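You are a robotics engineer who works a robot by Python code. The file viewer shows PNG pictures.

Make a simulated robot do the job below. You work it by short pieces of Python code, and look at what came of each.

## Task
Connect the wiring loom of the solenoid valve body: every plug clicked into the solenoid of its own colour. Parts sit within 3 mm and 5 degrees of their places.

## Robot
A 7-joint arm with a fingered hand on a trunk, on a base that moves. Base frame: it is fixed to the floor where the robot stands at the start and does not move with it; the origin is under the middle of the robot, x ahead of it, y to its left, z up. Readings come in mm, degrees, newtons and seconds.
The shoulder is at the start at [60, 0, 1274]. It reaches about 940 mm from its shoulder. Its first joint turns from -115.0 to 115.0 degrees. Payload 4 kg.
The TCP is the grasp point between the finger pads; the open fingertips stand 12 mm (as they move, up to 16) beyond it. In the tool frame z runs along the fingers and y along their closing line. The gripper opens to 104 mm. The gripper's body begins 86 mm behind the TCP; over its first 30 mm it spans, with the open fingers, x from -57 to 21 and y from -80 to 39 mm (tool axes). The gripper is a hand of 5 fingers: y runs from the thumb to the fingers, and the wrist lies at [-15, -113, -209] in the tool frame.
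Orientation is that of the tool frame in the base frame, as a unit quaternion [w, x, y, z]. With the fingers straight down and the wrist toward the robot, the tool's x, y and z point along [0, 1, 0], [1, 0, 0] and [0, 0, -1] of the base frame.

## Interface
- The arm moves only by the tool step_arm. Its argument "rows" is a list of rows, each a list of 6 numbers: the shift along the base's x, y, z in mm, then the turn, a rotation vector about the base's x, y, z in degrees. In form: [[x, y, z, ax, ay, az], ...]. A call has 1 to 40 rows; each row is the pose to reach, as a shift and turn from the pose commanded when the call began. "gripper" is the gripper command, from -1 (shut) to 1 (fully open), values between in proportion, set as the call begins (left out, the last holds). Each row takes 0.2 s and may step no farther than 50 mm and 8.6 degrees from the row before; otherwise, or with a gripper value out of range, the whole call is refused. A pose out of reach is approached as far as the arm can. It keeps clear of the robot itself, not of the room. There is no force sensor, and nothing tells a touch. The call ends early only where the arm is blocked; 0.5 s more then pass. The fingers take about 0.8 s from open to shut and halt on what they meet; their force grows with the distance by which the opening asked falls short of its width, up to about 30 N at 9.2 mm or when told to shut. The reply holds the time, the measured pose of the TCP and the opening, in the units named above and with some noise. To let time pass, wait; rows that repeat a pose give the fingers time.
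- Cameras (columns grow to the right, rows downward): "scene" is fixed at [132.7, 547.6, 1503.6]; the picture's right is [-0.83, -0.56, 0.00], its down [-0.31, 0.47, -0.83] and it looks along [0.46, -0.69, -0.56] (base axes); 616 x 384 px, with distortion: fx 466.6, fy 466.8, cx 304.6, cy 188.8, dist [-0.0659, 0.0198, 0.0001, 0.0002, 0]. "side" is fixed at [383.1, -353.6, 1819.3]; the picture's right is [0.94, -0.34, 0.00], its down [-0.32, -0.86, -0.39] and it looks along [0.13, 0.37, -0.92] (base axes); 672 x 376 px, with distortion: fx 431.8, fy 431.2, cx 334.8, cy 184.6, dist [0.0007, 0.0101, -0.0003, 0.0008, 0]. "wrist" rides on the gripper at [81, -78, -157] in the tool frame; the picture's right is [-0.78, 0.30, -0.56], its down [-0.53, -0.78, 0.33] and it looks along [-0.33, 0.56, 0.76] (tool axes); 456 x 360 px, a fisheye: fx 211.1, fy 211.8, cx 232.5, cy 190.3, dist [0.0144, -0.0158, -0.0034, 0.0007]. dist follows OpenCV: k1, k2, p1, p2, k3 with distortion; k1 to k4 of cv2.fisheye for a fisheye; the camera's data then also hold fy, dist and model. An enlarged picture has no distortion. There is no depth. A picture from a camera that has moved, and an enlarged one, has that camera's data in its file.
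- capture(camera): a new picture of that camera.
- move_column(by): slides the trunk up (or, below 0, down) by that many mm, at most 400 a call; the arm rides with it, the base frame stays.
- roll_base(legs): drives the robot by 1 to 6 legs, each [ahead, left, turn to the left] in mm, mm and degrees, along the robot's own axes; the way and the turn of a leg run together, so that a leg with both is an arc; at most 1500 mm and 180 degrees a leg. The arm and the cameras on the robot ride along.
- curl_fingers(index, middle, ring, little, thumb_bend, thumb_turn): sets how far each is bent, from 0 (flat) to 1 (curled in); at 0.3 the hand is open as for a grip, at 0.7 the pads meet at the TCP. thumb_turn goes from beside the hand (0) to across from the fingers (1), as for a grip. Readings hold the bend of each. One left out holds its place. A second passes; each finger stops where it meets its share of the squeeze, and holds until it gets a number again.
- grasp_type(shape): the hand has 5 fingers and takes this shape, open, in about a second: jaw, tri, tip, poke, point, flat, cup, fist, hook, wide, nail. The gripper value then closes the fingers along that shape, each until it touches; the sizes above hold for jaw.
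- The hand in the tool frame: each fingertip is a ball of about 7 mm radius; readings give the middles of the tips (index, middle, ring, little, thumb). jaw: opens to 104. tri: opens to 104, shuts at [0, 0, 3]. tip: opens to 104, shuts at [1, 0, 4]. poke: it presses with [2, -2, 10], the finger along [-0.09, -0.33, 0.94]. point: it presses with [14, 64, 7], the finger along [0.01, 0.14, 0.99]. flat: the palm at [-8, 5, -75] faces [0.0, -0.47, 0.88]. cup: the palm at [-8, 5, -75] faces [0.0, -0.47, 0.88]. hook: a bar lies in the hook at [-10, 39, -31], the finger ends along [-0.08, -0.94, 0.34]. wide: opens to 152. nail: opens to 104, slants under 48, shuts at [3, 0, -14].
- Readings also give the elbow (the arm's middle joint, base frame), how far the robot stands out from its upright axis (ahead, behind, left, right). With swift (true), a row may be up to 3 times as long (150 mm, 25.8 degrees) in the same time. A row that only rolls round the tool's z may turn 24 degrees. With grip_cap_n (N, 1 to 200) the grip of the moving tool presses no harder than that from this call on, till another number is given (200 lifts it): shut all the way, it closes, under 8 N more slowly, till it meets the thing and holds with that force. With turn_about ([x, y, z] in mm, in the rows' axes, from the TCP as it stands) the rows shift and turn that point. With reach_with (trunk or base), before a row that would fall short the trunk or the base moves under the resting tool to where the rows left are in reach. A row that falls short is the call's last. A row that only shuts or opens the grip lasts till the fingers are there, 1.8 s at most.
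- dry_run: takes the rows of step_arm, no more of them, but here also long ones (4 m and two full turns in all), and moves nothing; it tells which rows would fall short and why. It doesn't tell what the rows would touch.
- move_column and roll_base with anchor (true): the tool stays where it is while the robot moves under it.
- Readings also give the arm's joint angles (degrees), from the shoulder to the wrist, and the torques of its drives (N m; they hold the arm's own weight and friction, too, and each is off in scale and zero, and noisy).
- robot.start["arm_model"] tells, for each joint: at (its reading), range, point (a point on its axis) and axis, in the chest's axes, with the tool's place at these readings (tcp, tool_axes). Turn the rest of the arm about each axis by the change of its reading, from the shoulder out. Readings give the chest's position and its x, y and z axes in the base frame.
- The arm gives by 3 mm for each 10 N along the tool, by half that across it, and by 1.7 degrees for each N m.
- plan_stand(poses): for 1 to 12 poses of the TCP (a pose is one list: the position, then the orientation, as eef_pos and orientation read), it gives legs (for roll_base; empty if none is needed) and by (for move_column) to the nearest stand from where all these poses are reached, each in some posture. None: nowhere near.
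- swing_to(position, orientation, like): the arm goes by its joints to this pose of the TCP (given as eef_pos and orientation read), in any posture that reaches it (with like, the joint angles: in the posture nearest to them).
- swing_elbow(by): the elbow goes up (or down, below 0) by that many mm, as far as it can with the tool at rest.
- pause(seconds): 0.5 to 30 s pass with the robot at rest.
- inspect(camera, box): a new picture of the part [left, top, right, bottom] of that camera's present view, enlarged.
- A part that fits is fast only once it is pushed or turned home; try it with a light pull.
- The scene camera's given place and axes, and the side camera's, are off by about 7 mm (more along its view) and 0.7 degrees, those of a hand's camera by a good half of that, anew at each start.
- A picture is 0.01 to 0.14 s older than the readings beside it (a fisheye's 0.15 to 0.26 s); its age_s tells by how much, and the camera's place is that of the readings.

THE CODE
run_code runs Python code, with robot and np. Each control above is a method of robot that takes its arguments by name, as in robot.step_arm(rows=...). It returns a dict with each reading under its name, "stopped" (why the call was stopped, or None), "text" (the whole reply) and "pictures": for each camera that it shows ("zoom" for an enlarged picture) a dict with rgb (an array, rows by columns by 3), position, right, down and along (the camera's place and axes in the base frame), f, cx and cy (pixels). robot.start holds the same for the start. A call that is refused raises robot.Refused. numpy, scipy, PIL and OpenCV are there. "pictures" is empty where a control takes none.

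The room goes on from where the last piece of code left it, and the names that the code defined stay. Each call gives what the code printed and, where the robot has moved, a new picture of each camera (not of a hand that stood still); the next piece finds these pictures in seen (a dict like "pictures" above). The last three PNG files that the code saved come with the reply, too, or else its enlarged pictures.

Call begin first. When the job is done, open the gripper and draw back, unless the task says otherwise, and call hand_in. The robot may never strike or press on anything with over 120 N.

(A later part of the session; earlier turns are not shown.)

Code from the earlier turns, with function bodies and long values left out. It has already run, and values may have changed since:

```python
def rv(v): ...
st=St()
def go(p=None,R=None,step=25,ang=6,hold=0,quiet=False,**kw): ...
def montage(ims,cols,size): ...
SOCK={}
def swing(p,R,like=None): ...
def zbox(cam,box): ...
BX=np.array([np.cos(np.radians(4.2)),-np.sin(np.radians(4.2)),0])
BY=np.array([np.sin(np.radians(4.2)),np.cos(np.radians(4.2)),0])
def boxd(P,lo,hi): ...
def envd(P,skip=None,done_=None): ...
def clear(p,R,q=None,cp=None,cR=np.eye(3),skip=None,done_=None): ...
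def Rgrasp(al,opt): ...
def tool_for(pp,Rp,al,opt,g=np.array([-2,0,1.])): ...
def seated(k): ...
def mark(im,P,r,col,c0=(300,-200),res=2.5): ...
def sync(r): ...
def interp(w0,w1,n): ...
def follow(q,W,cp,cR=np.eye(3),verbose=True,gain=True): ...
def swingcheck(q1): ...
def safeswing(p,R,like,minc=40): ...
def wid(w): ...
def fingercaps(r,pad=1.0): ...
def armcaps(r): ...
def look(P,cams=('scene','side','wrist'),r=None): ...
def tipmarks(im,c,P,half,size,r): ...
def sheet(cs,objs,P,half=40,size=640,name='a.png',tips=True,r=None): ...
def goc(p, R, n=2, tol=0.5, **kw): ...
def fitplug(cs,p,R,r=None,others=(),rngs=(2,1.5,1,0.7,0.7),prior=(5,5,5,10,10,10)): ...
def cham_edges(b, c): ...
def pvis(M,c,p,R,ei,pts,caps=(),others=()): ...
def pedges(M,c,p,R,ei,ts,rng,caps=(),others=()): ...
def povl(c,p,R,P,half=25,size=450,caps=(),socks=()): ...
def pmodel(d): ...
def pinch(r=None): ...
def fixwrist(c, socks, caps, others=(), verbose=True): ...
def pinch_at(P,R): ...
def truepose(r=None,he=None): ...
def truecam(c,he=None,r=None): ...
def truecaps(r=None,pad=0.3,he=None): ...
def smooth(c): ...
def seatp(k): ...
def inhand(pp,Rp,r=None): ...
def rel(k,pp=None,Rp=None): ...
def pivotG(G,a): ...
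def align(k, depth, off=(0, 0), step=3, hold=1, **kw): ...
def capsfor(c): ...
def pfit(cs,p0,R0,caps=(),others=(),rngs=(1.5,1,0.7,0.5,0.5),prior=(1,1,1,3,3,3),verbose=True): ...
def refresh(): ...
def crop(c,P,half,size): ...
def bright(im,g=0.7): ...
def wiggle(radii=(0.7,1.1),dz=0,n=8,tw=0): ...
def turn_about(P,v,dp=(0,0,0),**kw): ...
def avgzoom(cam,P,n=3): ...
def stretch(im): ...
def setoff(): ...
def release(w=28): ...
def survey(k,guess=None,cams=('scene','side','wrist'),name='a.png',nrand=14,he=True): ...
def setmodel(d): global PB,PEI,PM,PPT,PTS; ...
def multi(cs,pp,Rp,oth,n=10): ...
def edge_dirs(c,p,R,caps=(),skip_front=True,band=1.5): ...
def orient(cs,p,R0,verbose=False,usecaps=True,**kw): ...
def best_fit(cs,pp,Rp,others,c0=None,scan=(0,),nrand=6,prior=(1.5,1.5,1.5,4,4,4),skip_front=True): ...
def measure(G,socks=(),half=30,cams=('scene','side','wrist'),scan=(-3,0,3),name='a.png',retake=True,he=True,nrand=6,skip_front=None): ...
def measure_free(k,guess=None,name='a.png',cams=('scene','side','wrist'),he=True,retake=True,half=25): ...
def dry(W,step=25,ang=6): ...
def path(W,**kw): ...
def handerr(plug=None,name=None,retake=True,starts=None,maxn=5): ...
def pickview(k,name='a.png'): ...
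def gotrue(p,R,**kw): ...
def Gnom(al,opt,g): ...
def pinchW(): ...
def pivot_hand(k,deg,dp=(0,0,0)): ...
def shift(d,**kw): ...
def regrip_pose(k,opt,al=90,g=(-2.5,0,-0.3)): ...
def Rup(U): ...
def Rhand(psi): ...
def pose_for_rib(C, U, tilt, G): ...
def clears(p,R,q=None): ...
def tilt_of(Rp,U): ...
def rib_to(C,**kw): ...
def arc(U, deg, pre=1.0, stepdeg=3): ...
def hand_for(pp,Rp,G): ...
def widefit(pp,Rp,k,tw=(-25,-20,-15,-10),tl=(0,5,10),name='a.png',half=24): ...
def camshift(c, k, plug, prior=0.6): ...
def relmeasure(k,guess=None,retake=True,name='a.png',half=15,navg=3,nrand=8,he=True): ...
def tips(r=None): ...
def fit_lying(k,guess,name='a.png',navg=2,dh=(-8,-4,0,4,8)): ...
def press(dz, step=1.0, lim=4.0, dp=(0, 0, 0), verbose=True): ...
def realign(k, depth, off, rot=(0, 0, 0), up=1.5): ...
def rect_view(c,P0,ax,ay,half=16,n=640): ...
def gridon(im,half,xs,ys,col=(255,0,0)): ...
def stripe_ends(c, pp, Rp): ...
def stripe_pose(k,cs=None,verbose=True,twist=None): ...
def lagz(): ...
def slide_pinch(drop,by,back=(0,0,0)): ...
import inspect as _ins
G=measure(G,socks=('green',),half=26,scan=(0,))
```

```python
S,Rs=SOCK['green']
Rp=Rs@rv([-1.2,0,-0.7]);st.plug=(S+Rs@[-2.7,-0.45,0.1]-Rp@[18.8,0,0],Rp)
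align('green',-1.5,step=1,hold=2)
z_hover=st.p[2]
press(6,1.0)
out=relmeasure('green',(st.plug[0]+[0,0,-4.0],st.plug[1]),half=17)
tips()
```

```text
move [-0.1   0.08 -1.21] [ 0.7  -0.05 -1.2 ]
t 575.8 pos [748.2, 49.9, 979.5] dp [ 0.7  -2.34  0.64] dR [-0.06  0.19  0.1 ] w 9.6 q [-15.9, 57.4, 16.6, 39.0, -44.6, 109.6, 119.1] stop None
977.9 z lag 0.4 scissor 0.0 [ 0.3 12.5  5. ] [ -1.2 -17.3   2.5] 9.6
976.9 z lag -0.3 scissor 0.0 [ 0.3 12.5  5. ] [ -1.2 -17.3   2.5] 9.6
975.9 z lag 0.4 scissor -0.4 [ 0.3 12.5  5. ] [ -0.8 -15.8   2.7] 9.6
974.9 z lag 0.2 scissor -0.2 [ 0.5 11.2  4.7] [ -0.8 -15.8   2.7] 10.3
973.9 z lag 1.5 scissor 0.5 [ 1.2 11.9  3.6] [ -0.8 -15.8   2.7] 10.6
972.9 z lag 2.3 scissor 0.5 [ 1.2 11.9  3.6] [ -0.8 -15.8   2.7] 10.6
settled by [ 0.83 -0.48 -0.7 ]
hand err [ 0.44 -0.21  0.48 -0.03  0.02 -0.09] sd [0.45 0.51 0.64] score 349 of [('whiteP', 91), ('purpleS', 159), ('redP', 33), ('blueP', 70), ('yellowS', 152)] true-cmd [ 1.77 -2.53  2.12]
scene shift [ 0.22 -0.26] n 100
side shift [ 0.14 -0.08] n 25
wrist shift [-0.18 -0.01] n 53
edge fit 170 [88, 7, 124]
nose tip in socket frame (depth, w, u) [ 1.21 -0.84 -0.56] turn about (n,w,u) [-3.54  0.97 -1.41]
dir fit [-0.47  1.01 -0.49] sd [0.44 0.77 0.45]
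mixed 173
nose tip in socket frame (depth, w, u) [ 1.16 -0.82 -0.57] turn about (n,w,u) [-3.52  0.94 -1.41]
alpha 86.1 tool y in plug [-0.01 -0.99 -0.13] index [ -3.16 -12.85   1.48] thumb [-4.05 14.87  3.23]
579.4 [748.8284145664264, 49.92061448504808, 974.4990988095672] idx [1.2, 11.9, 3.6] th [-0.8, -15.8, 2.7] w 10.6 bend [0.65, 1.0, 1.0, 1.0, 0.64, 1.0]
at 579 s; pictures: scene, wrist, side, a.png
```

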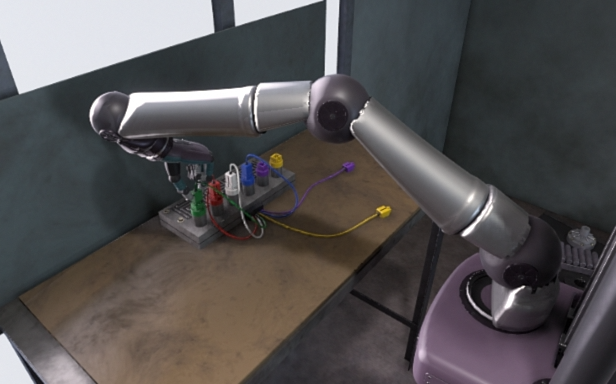

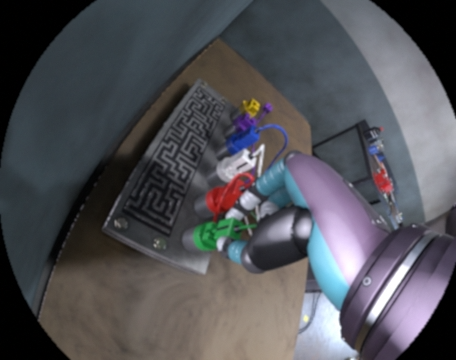

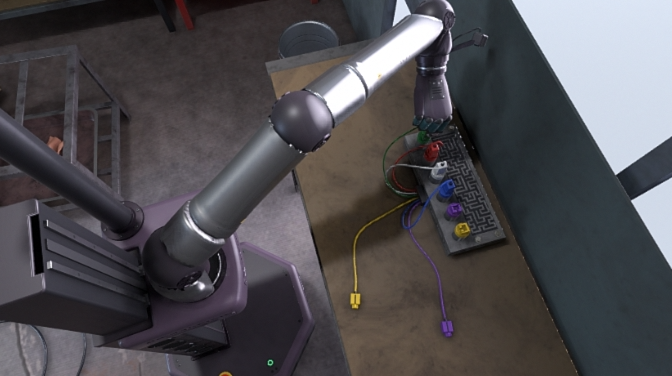

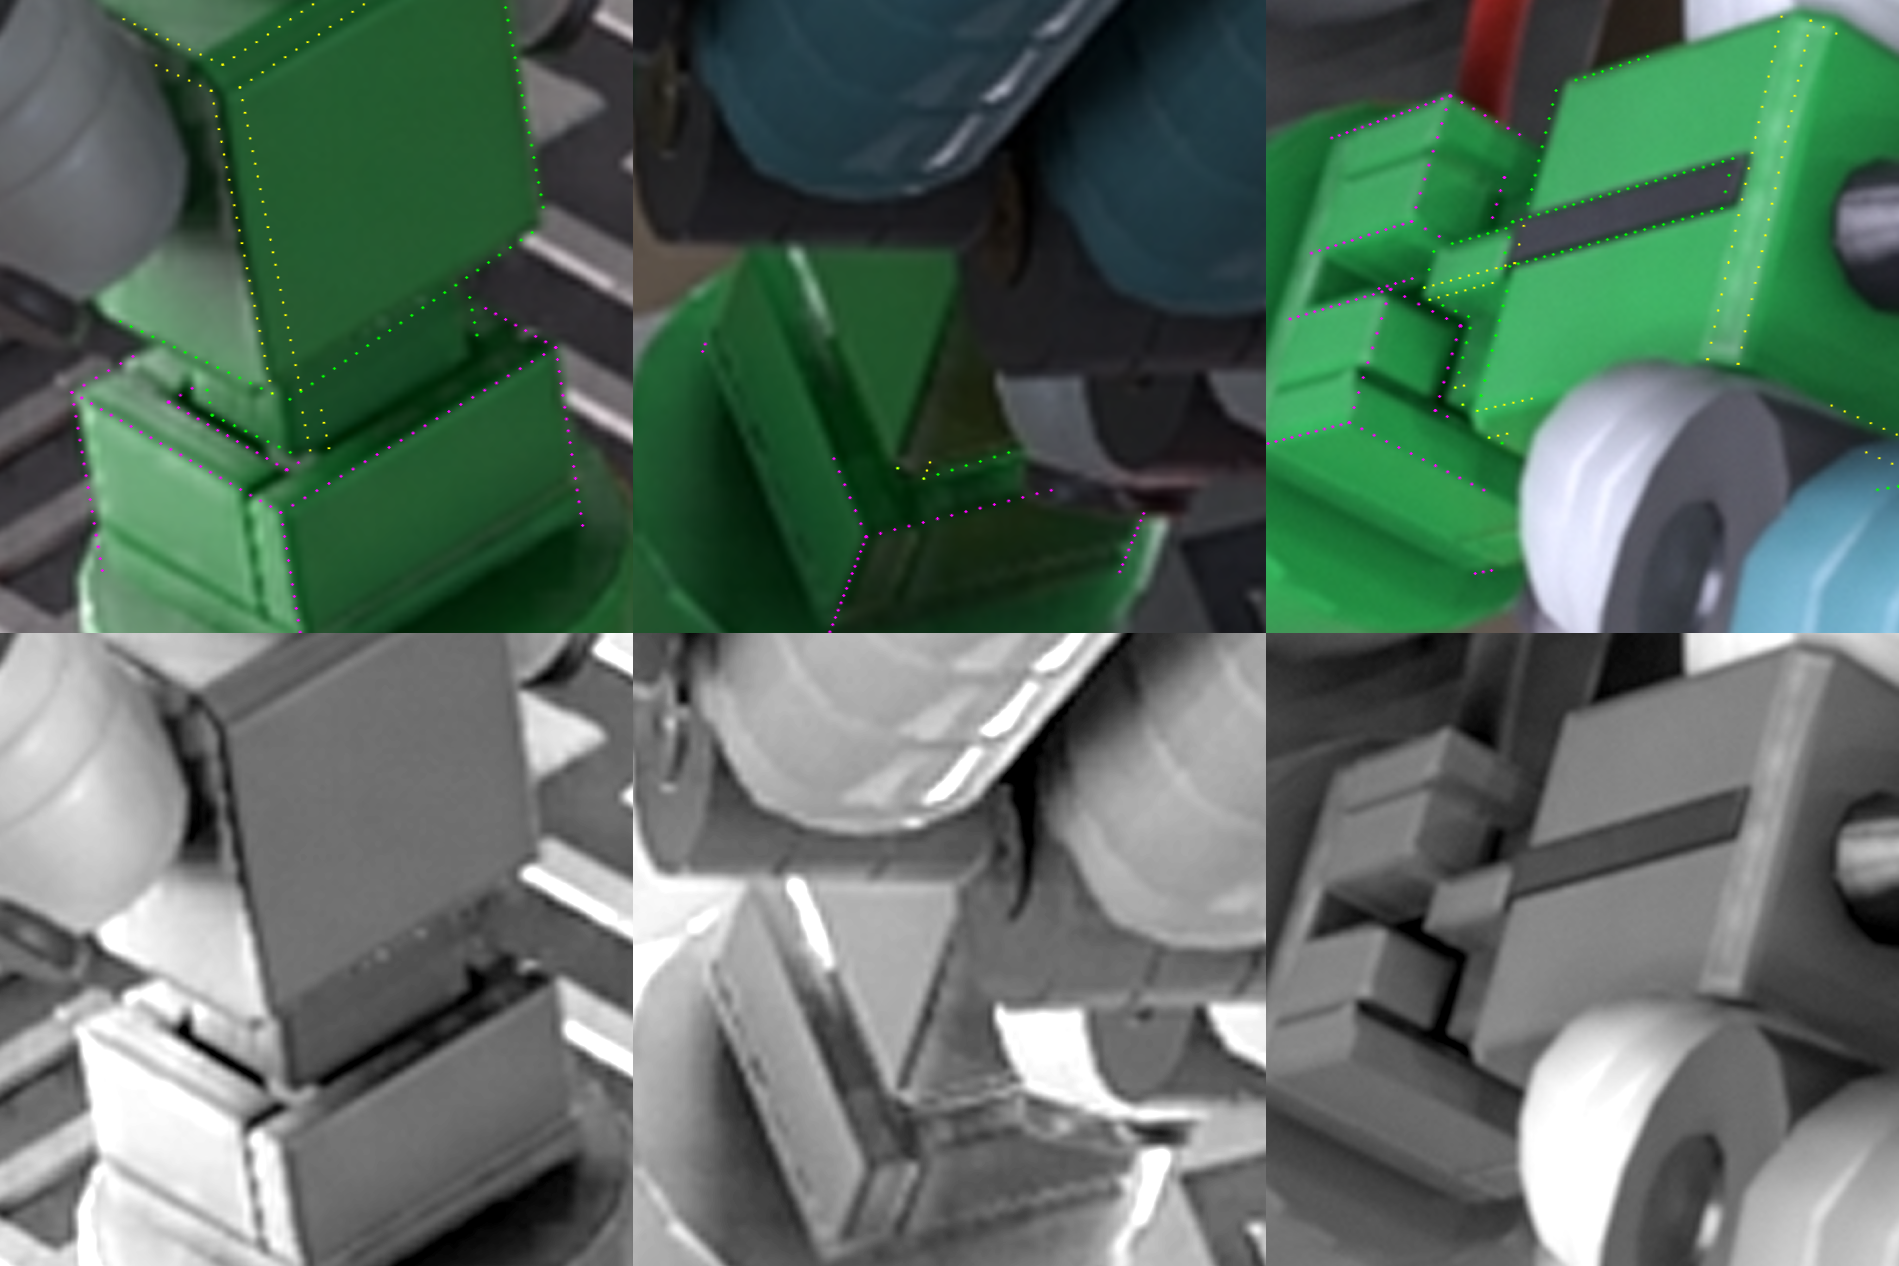

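```python
o=stripe_pose('green')
print(o)
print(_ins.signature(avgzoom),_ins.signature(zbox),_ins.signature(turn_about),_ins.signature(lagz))
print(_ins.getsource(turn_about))
```

```text
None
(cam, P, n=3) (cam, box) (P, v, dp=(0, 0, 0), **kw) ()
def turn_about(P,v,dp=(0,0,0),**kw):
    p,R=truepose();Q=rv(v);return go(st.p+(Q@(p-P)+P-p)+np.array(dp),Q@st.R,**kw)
at 579 s; pictures: none, as the robot has not moved
```

```python
cw=avgzoom('wrist',S+[0,0,1],4);cs_=avgzoom('scene',S+[0,0,1],4)
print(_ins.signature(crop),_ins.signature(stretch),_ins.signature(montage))
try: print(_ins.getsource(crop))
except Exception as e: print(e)
```

```text
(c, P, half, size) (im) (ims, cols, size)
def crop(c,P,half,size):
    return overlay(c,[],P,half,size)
at 579 s; pictures: 1850_zoom.png, 1851_zoom.png, 1852_zoom.png
```

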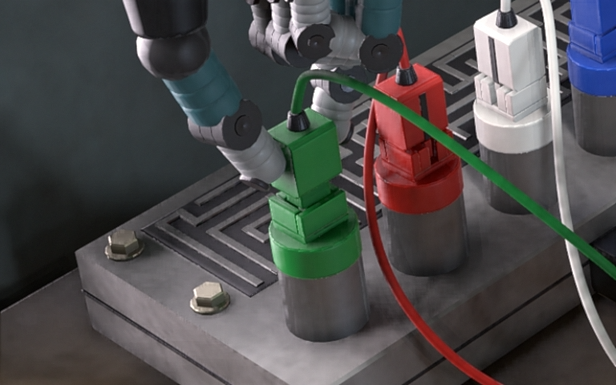

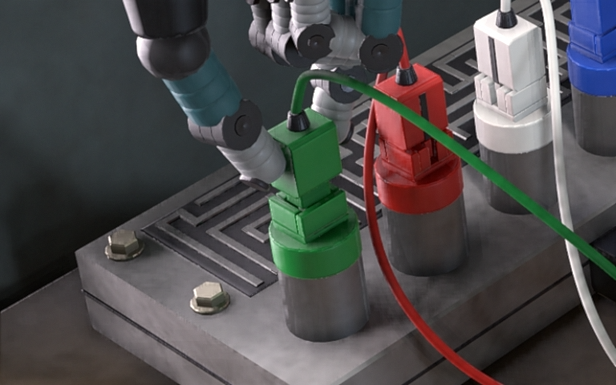

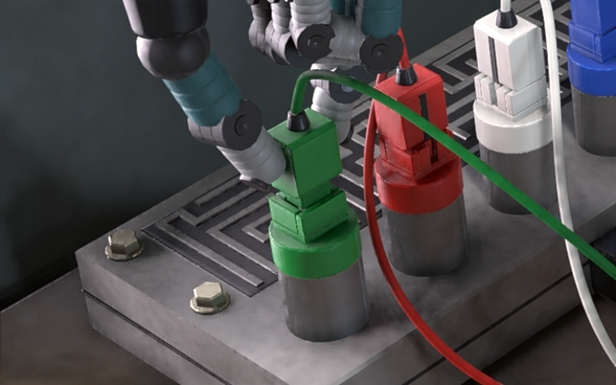

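```python
turn_about(pinchW(),Rs[:,0]*1.0,hold=1,quiet=True)
wiggle((0.6,),dz=-0.3,tw=0.7);tips()
go(gripper=-1,grip_cap_n=13,hold=3,quiet=True);tips()
ok=press(3,1.0)
print(ok,lagz())
out=relmeasure('green',st.plug,half=17)
tips()
```

```text
t 582.2 pos [748.9, 49.5, 974.5] dp [ 1.42 -2.74  1.94] dR [0.01 0.17 0.07] w 10.7 q [-16.1, 58.1, 16.2, 38.5, -44.0, 109.8, 120.1] stop None
582.2 [748.9, 49.5, 974.5] idx [1.2, 11.9, 3.6] th [-0.8, -15.8, 2.7] w 10.7 bend [0.65, 1.0, 1.0, 1.0, 0.64, 1.0]
583.1 [748.7, 49.5, 974.7] idx [3.1, 13.2, 5.1] th [0.2, -15.0, 3.2] w 10.3 bend [0.64, 1.0, 1.0, 1.0, 0.64, 1.0]
971.6 z lag 2.9 scissor 0.0 [ 3.1 13.2  5.1] [  0.2 -15.    3.2] 10.3
970.6 z lag 3.7 scissor -0.9 [ 3.1 13.2  5.1] [  1.1 -15.    3.3] 9.4
969.6 z lag 3.4 scissor -0.2 [ 3.1 13.2  5.1] [  0.4 -15.1   2.6] 9.4
True 3.4387717821095976
settled by [ 0.93 -1.21  1.89]
hand err [ 0.69  0.45 -1.36  0.06  0.01 -0.07] sd [0.46 0.51 0.64] score 348 of [('whiteP', 92), ('purpleS', 157), ('redP', 34), ('blueP', 71), ('yellowS', 161)] true-cmd [ 2.05 -2.6   3.97]
scene shift [ 0.22 -0.31] n 88
side shift [ 0.13 -0.11] n 21
wrist shift [-0.22  0.14] n 61
edge fit 166 [97, 7, 120]
nose tip in socket frame (depth, w, u) [ 2.12 -0.37 -0.27] turn about (n,w,u) [-2.4   4.43  1.05]
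dir fit [-2.43  5.41  0.23] sd [0.53 0.63 0.4 ]
mixed 165
nose tip in socket frame (depth, w, u) [ 2.14 -0.36 -0.29] turn about (n,w,u) [-2.36  4.45  1.07]
alpha 89.8 tool y in plug [-0.04 -0.99 -0.13] index [ -1.87 -13.93   1.89] thumb [-3.16 14.55  2.97]
584.7 [748.8323340256218, 49.1939112885192, 974.8872964154306] idx [3.1, 13.2, 5.1] th [0.4, -15.1, 2.6] w 9.4 bend [0.64, 1.0, 1.0, 1.0, 0.65, 1.0]
at 585 s; pictures: scene, wrist, side, a.png
```

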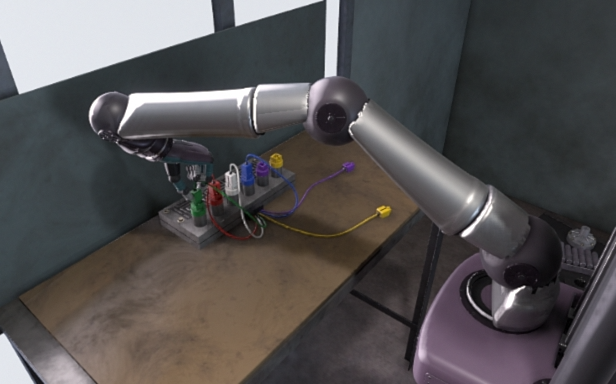

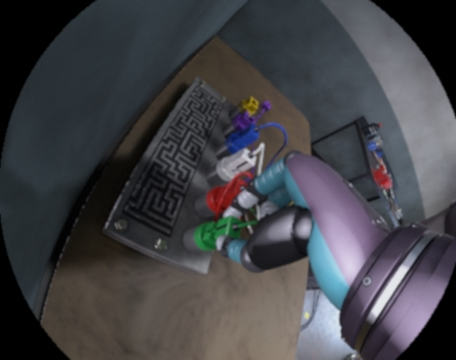

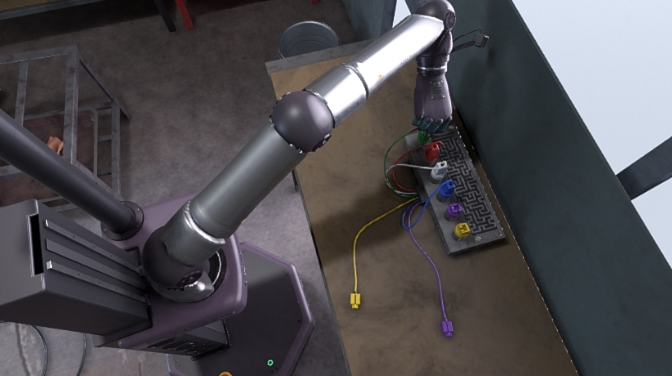

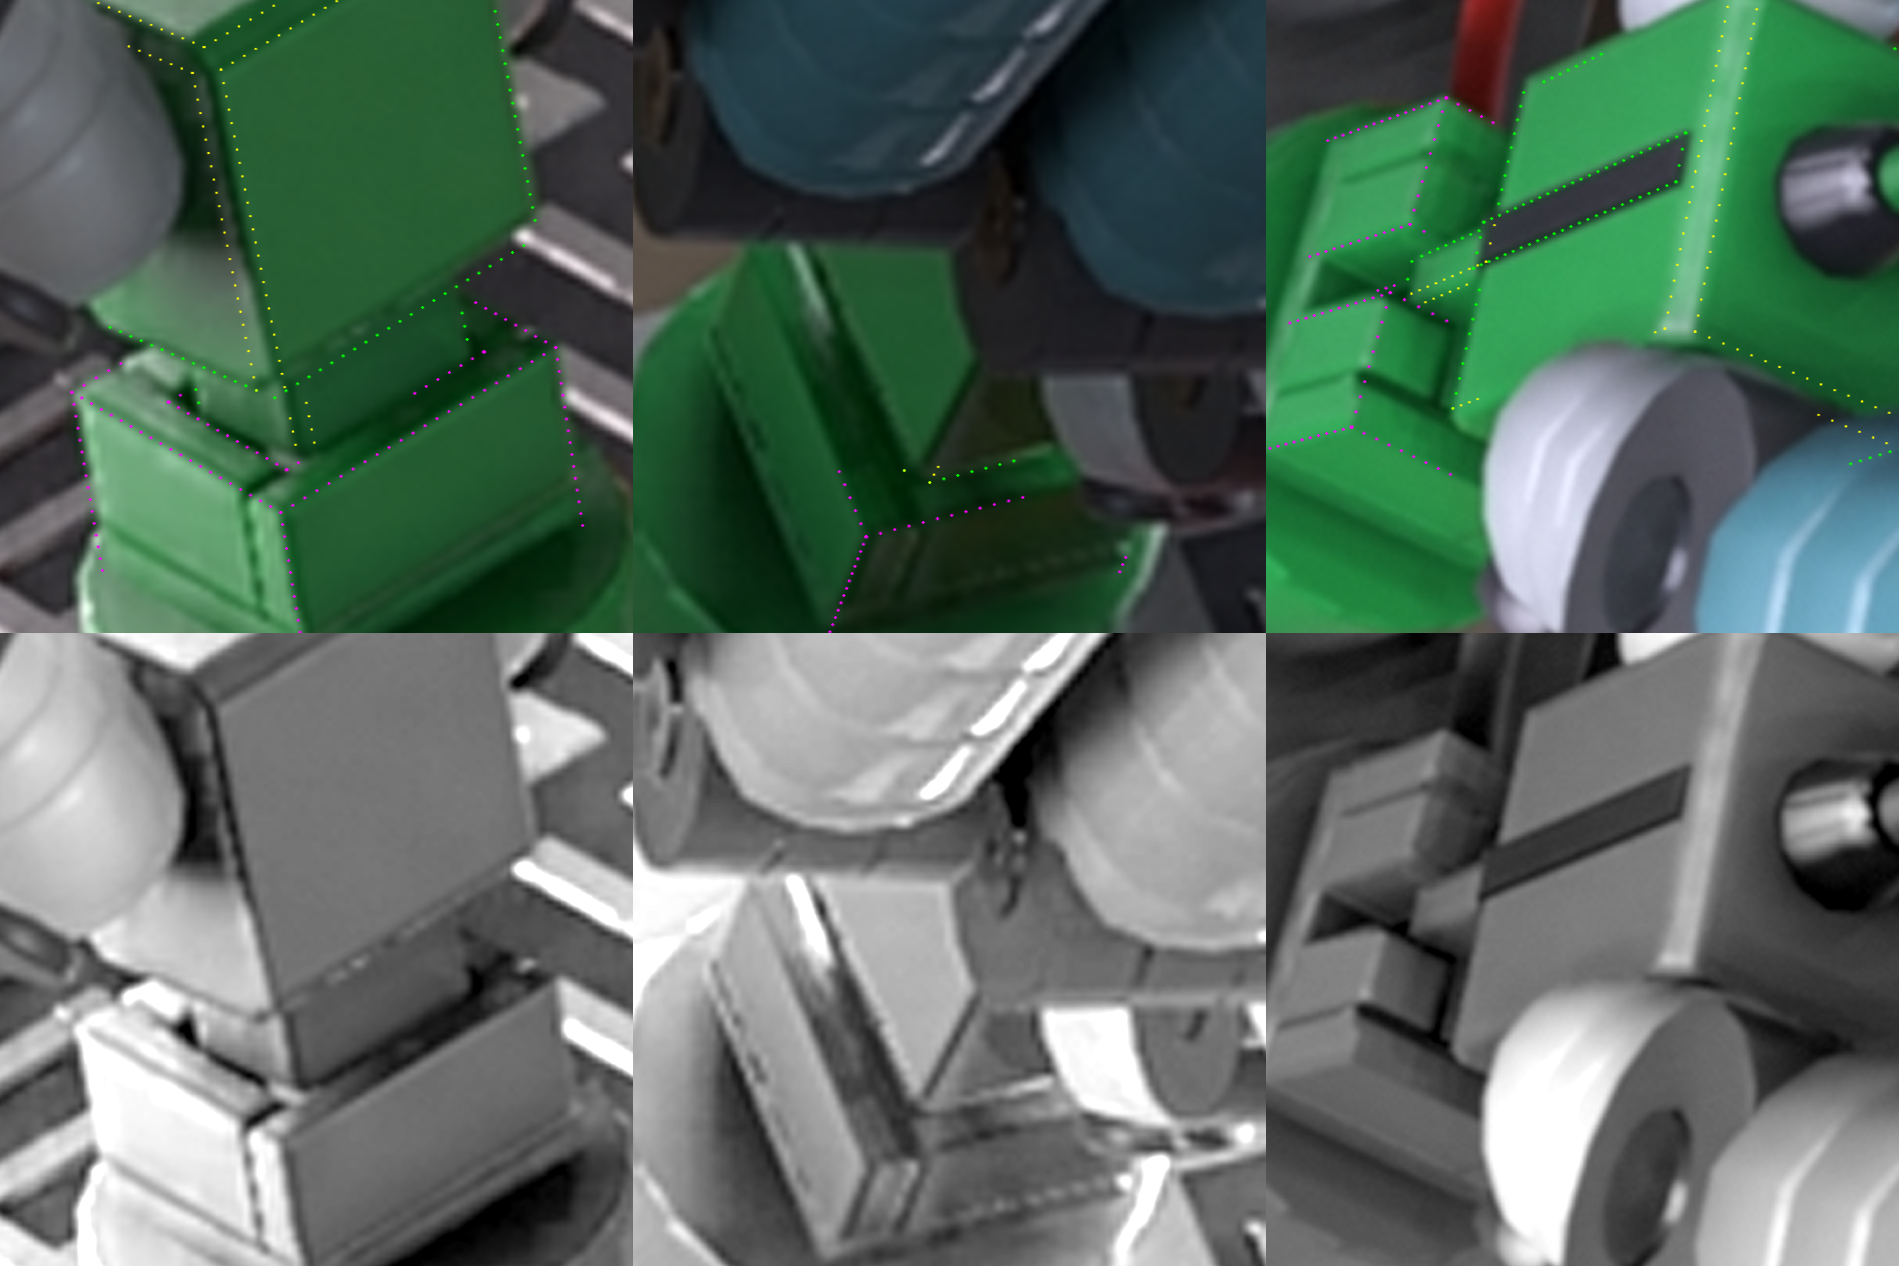

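```python
go(st.p-BX*2.4+BY*0.3,step=0.6,hold=2,quiet=True);tips();print(lagz())
wiggle((0.6,),dz=-1.0,tw=0.7);tips()
Rp=Rs@rv([-2,1,0.5])
out=relmeasure('green',(S+Rs@[2.5,-0.3,-0.2]-Rp@[18.8,0,0],Rp),half=17)
tips()
```

```text
586.2 [746.4, 50.0, 973.5] idx [3.1, 13.2, 5.1] th [0.4, -15.1, 2.6] w 9.5 bend [0.64, 1.0, 1.0, 1.0, 0.65, 1.0]
3.9387717821095976
t 588.5 pos [744.0, 51.1, 972.7] dp [-1.1  -1.62  4.14] dR [-0.03 -0.18 -0.27] w 9.5 q [-16.1, 57.7, 16.0, 39.5, -43.5, 109.4, 121.0] stop None
588.5 [744.0, 51.1, 972.7] idx [3.1, 13.2, 5.1] th [0.4, -15.1, 2.6] w 9.5 bend [0.64, 1.0, 1.0, 1.0, 0.65, 1.0]
settled by [ 2.81 -1.47  0.23]
hand err [ 0.89  0.2  -0.49  0.01 -0.   -0.08] sd [0.44 0.5  0.63] score 352 of [('whiteP', 91), ('purpleS', 162), ('redP', 37), ('blueP', 81), ('yellowS', 164)] true-cmd [ 2.59 -2.89  3.88]
scene shift [ 0.21 -0.32] n 88
side shift [ 0.13 -0.09] n 15
wrist shift [-0.19  0.08] n 52
edge fit 150 [79, 4, 120]
nose tip in socket frame (depth, w, u) [ 3.14 -1.31 -0.9 ] turn about (n,w,u) [-4.11  1.17 -1.24]
dir fit [-1.58 -0.91  0.99] sd [0.48 0.61 0.34]
mixed 150
nose tip in socket frame (depth, w, u) [ 3.25 -1.33 -0.93] turn about (n,w,u) [-4.11  1.17 -1.23]
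alpha 86.6 tool y in plug [-0.01 -0.99 -0.17] index [ -1.13 -13.76   1.36] thumb [-3.59 14.58  3.64]
588.5 [746.8066796397399, 49.62993861234672, 972.9310799533426] idx [3.1, 13.2, 5.1] th [0.4, -15.1, 2.6] w 9.5 bend [0.64, 1.0, 1.0, 1.0, 0.65, 1.0]
at 589 s; pictures: scene, wrist, side, a.png
```

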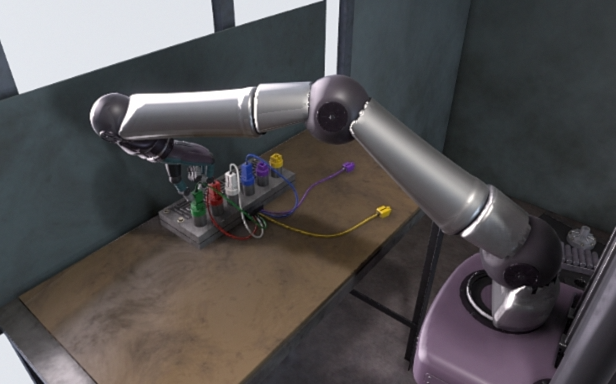

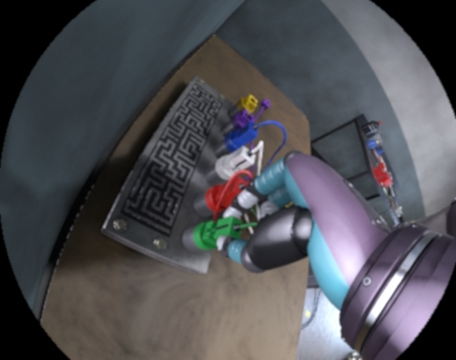

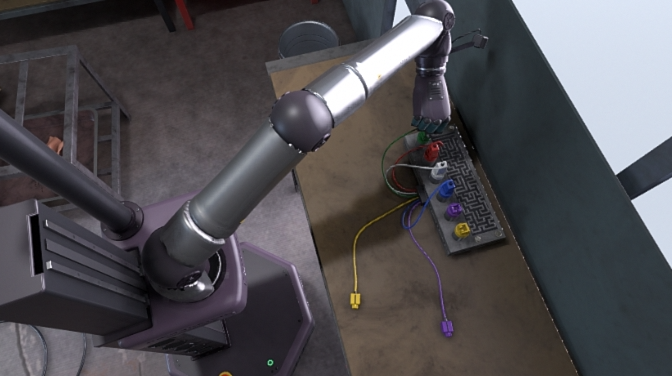

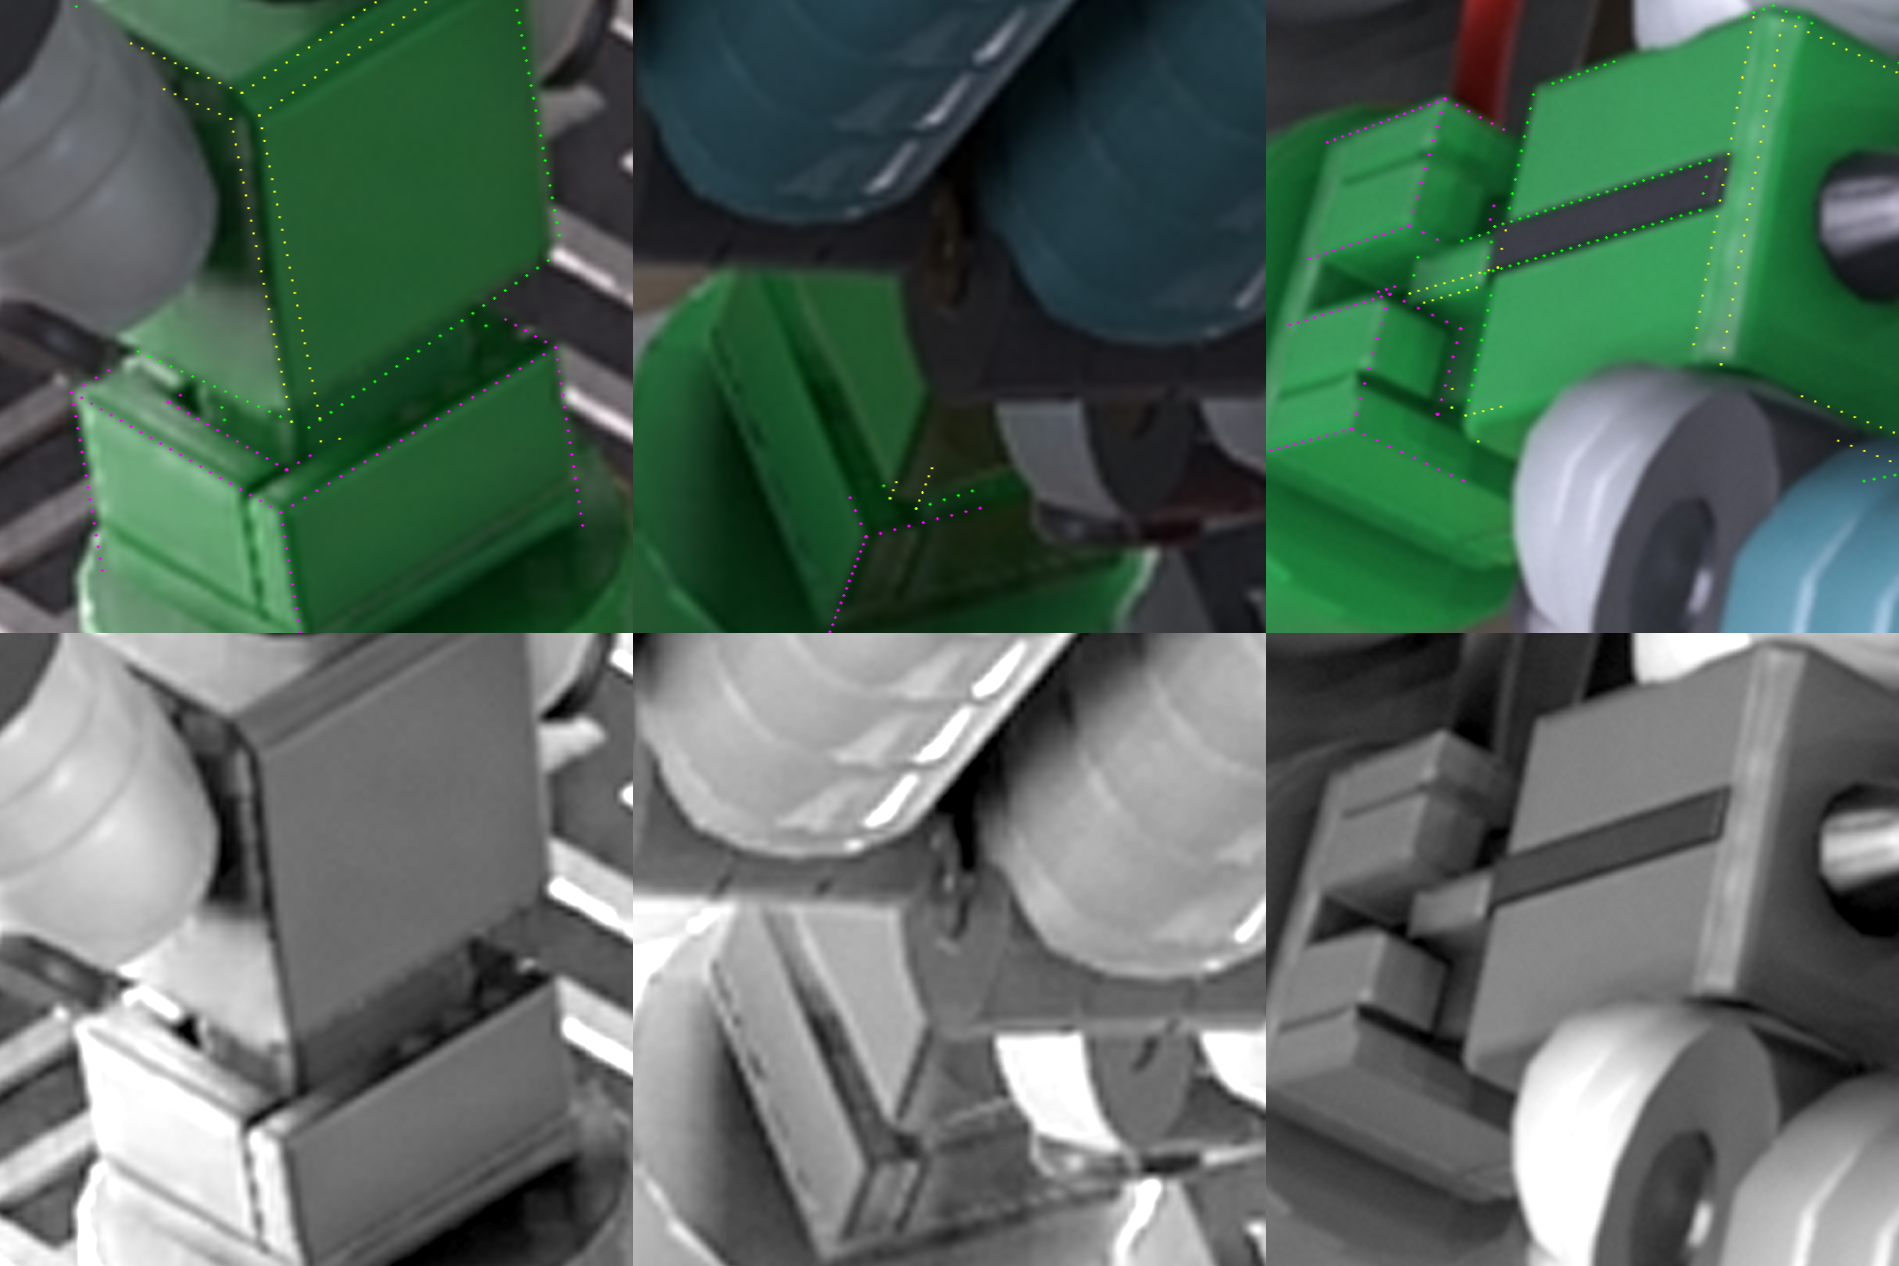

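```python
for i in range(3):
    F=np.array(st.last['fingertips']);x0=F[0,0]-F[4,0]
    r=wiggle((0.7,),dz=-1.3,tw=0.7);tips()
    F=np.array(r['fingertips'])
    if abs(F[0,0]-F[4,0])>7 or lagz()>6.3: print('pause');break
dd=975.0-st.last['eef_pos'][2]+1.5
Rp=Rs@rv([-2,0,0])
out=relmeasure('green',(S+Rs@[min(dd,7),-0.3,-0.2]-Rp@[18.8,0,0],Rp),half=17)
tips()
```

```text
t 590.9 pos [744.0, 51.1, 972.3] dp [-1.1  -1.62  5.04] dR [ 0.09 -0.3   0.07] w 9.6 q [-16.0, 57.5, 15.9, 40.0, -43.3, 108.8, 120.9] stop None
590.9 [744.0, 51.1, 972.3] idx [3.1, 13.2, 5.1] th [0.4, -15.1, 2.6] w 9.6 bend [0.64, 1.0, 1.0, 1.0, 0.65, 1.0]
t 593.2 pos [745.3, 50.2, 972.1] dp [ 0.2  -2.52  6.14] dR [-0.12 -0.05 -0.04] w 10.4 q [-16.2, 57.9, 15.6, 39.3, -43.3, 109.3, 120.7] stop None
593.2 [745.3, 50.2, 972.1] idx [3.1, 13.2, 5.1] th [0.4, -15.1, 2.6] w 10.4 bend [0.64, 1.0, 1.0, 1.0, 0.65, 1.0]
t 595.5 pos [744.8, 50.0, 969.5] dp [-0.3  -2.72  4.84] dR [-0.16 -0.4  -0.15] w 10.5 q [-16.3, 57.8, 15.4, 39.9, -43.0, 108.8, 121.2] stop None
595.5 [744.8, 50.0, 969.5] idx [3.1, 13.2, 5.1] th [0.4, -15.1, 2.6] w 10.5 bend [0.64, 1.0, 1.0, 1.0, 0.65, 1.0]
settled by [ 1.25 -0.84 -1.01]
hand err [ 1.04  0.52 -0.06 -0.03  0.01 -0.08] sd [0.45 0.52 0.63] score 353 of [('whiteP', 91), ('purpleS', 160), ('redP', 36), ('blueP', 72), ('yellowS', 162)] true-cmd [ 1.98 -3.04  3.77]
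scene shift [ 0.2  -0.24] n 56
side shift [0.17 0.06] n 6
wrist shift [-0.37  0.22] n 43
edge fit 166 [99, 1, 124]
nose tip in socket frame (depth, w, u) [ 6.11 -1.   -0.3 ] turn about (n,w,u) [-3.89 -1.08 -0.47]
dir fit [-1.15 -0.88  0.79] sd [0.49 0.61 0.35]
mixed 166
nose tip in socket frame (depth, w, u) [ 6.06 -0.97 -0.27] turn about (n,w,u) [-3.89 -1.11 -0.48]
alpha 84.4 tool y in plug [-0.02 -0.99 -0.16] index [ -0.04 -13.97   0.93] thumb [-2.08 14.41  3.13]
595.5 [746.0501354161954, 49.157820301003284, 968.4906291064148] idx [3.1, 13.2, 5.1] th [0.4, -15.1, 2.6] w 10.5 bend [0.64, 1.0, 1.0, 1.0, 0.65, 1.0]
at 596 s; pictures: scene, wrist, side, a.png
```

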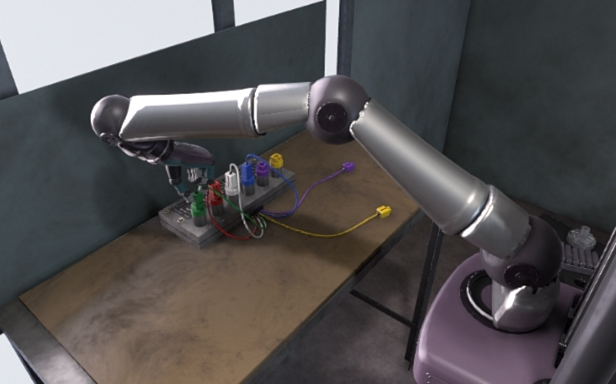

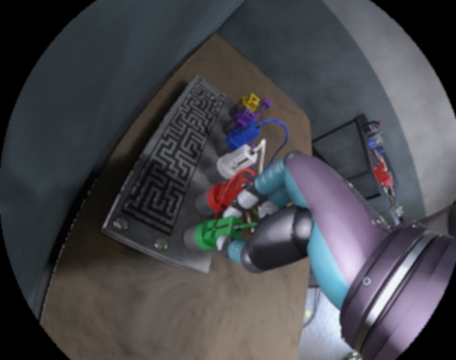

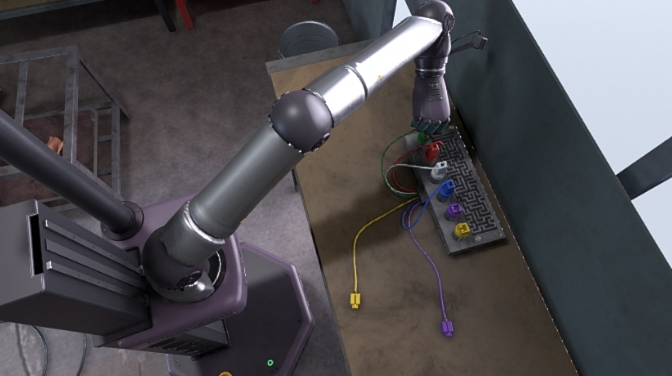

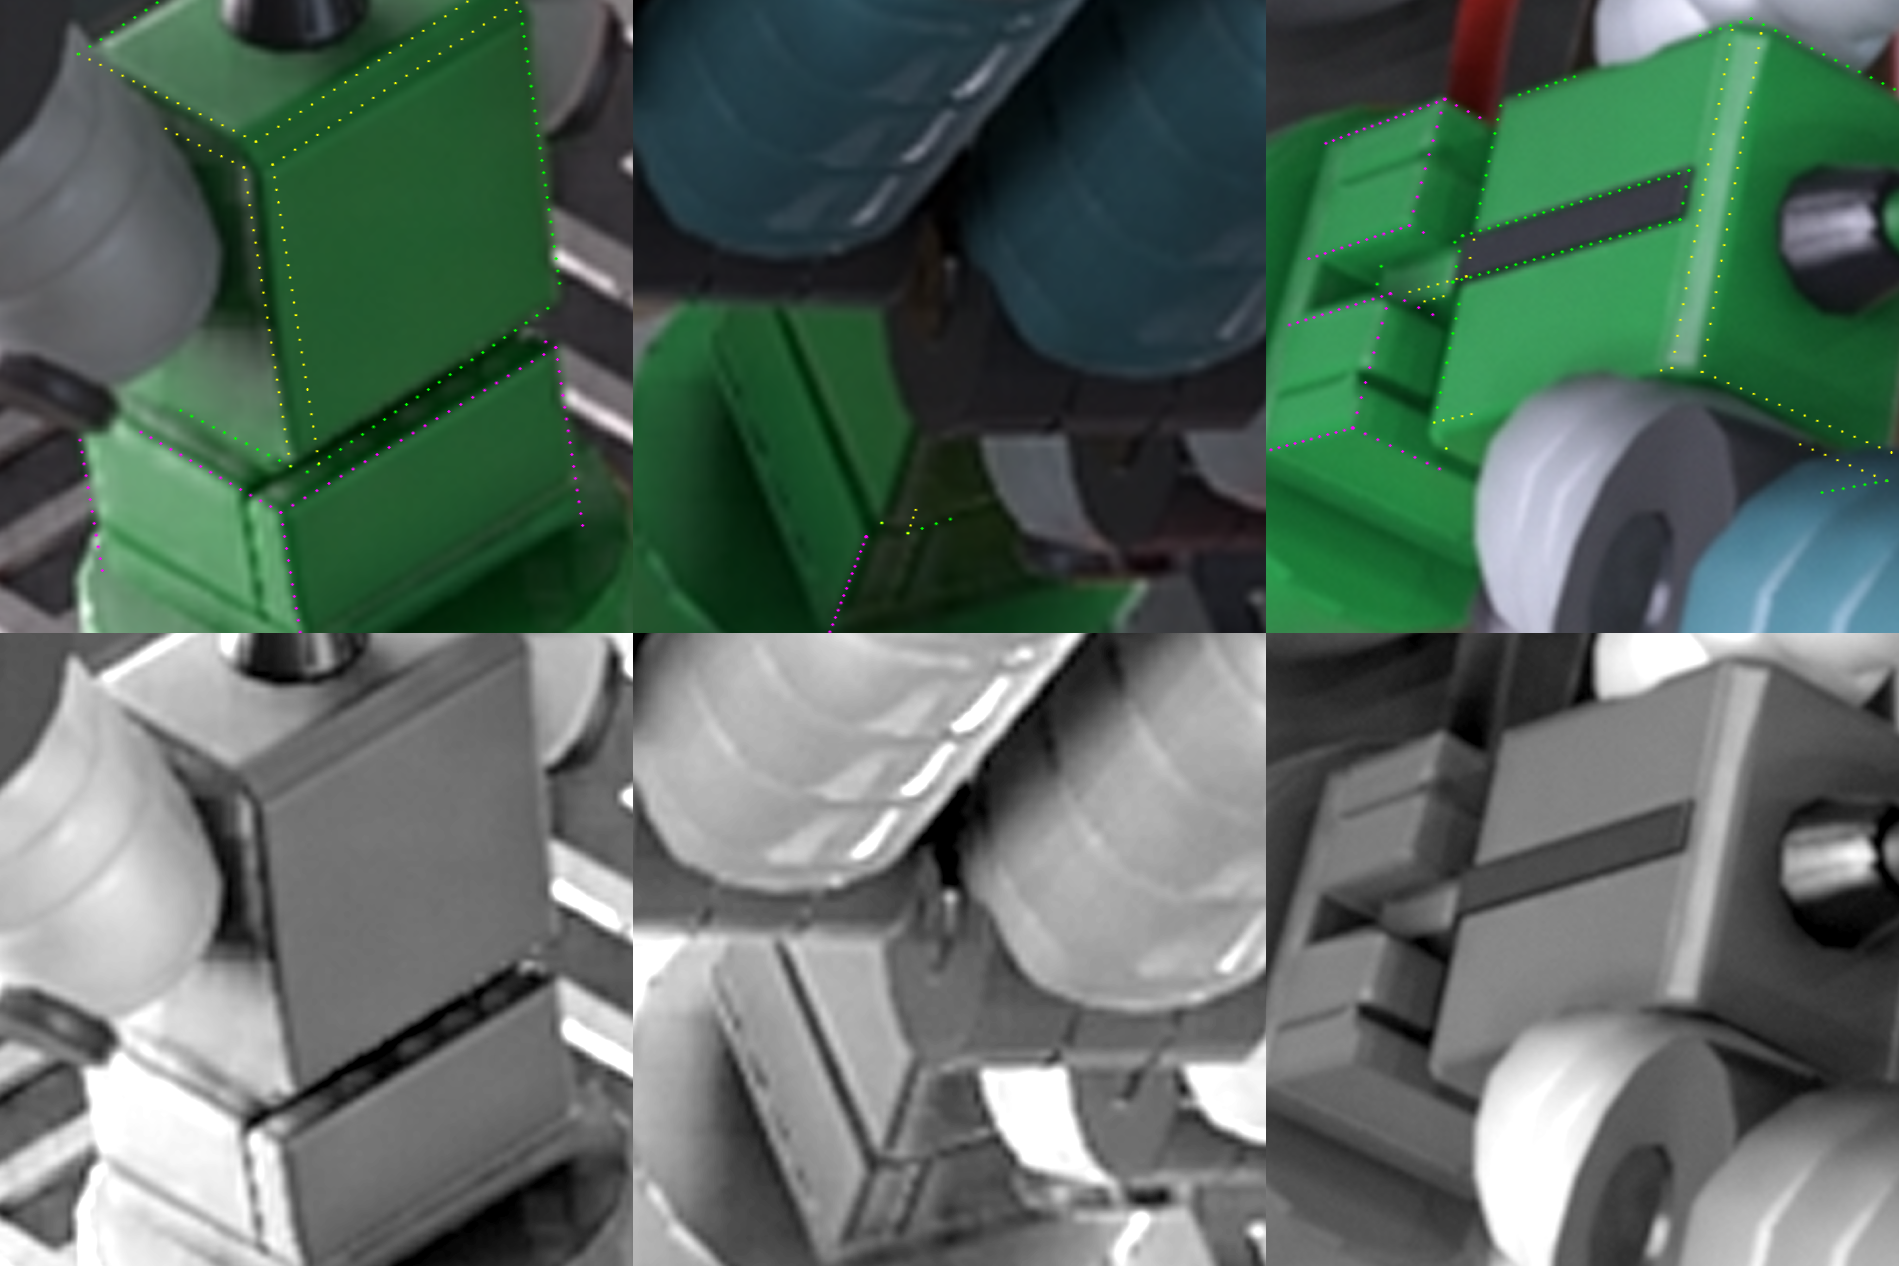

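```python
go(gripper=-1,grip_cap_n=18,hold=3,quiet=True);tips()
turn_about(pinchW(),Rs[:,0]*1.0,dp=BX*0.3,hold=1,quiet=True)
for i in range(3):
    r=wiggle((0.6,),dz=-1.6);tips()
    F=np.array(r['fingertips'])
    if abs(F[0,0]-F[4,0])>8 or lagz()>8.3: print('pause');break
Rp=Rs@rv([-2,0,0])
out=relmeasure('green',(S+Rs@[7.4,-0.3,-0.2]-Rp@[18.8,0,0],Rp),half=17)
tips()
```

```text
596.4 [746.0, 50.4, 968.4] idx [1.6, 11.9, 5.0] th [-0.4, -15.7, 2.9] w 9.8 bend [0.65, 1.0, 1.0, 1.0, 0.65, 1.0]
t 599.5 pos [746.6, 50.4, 967.4] dp [ 1.22 -2.31  4.34] dR [-0.17 -0.17  0.04] w 9.8 q [-16.3, 58.3, 15.2, 39.1, -42.8, 109.3, 121.5] stop None
599.5 [746.6, 50.4, 967.4] idx [1.9, 12.5, 4.9] th [-2.5, -15.2, 3.0] w 9.8 bend [0.65, 1.0, 1.0, 1.0, 0.65, 1.0]
t 601.8 pos [746.6, 50.4, 966.9] dp [ 1.22 -2.31  5.44] dR [-0.18 -0.29  0.04] w 9.9 q [-16.3, 58.2, 15.2, 39.3, -42.7, 109.1, 121.6] stop None
601.8 [746.6, 50.4, 966.9] idx [1.9, 12.5, 4.9] th [-2.5, -15.2, 3.0] w 9.9 bend [0.65, 1.0, 1.0, 1.0, 0.65, 1.0]
t 604.1 pos [746.8, 50.2, 966.0] dp [ 1.42 -2.51  6.14] dR [-0.18 -0.29  0.04] w 9.8 q [-16.3, 58.3, 15.1, 39.3, -42.7, 109.0, 121.6] stop None
604.1 [746.8, 50.2, 966.0] idx [1.1, 12.7, 4.2] th [-0.7, -14.7, 3.4] w 9.8 bend [0.65, 1.0, 1.0, 1.0, 0.64, 1.0]
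settled by [ 0.5  -0.91  1.22]
hand err [ 1.17  0.28 -0.26  0.02 -0.02  0.04] sd [0.45 0.51 0.6 ] score 357 of [('whiteP', 91), ('purpleS', 157), ('redP', 38), ('blueP', 81), ('yellowS', 165)] true-cmd [ 3.08 -3.14  7.1 ]
scene shift [ 0.17 -0.23] n 29
side shift [0.21 0.08] n 7
wrist shift [-0.31  0.15] n 45
edge fit 151 [76, 1, 128]
nose tip in socket frame (depth, w, u) [ 7.74 -1.12 -0.33] turn about (n,w,u) [-4.21 -0.58 -1.62]
dir fit [-1.87 -0.22 -0.09] sd [0.54 0.64 0.37]
mixed 146
nose tip in socket frame (depth, w, u) [ 7.82 -1.15 -0.39] turn about (n,w,u) [-4.19 -0.6  -1.59]
alpha 85.0 tool y in plug [-0.   -0.98 -0.18] index [ -1.13 -13.43   0.22] thumb [-1.97 13.83  3.5 ]
604.1 [747.296462524238, 49.29105099681098, 967.2199991718321] idx [1.1, 12.7, 4.2] th [-0.7, -14.7, 3.4] w 9.8 bend [0.65, 1.0, 1.0, 1.0, 0.64, 1.0]
at 604 s; pictures: scene, wrist, side, a.png
```

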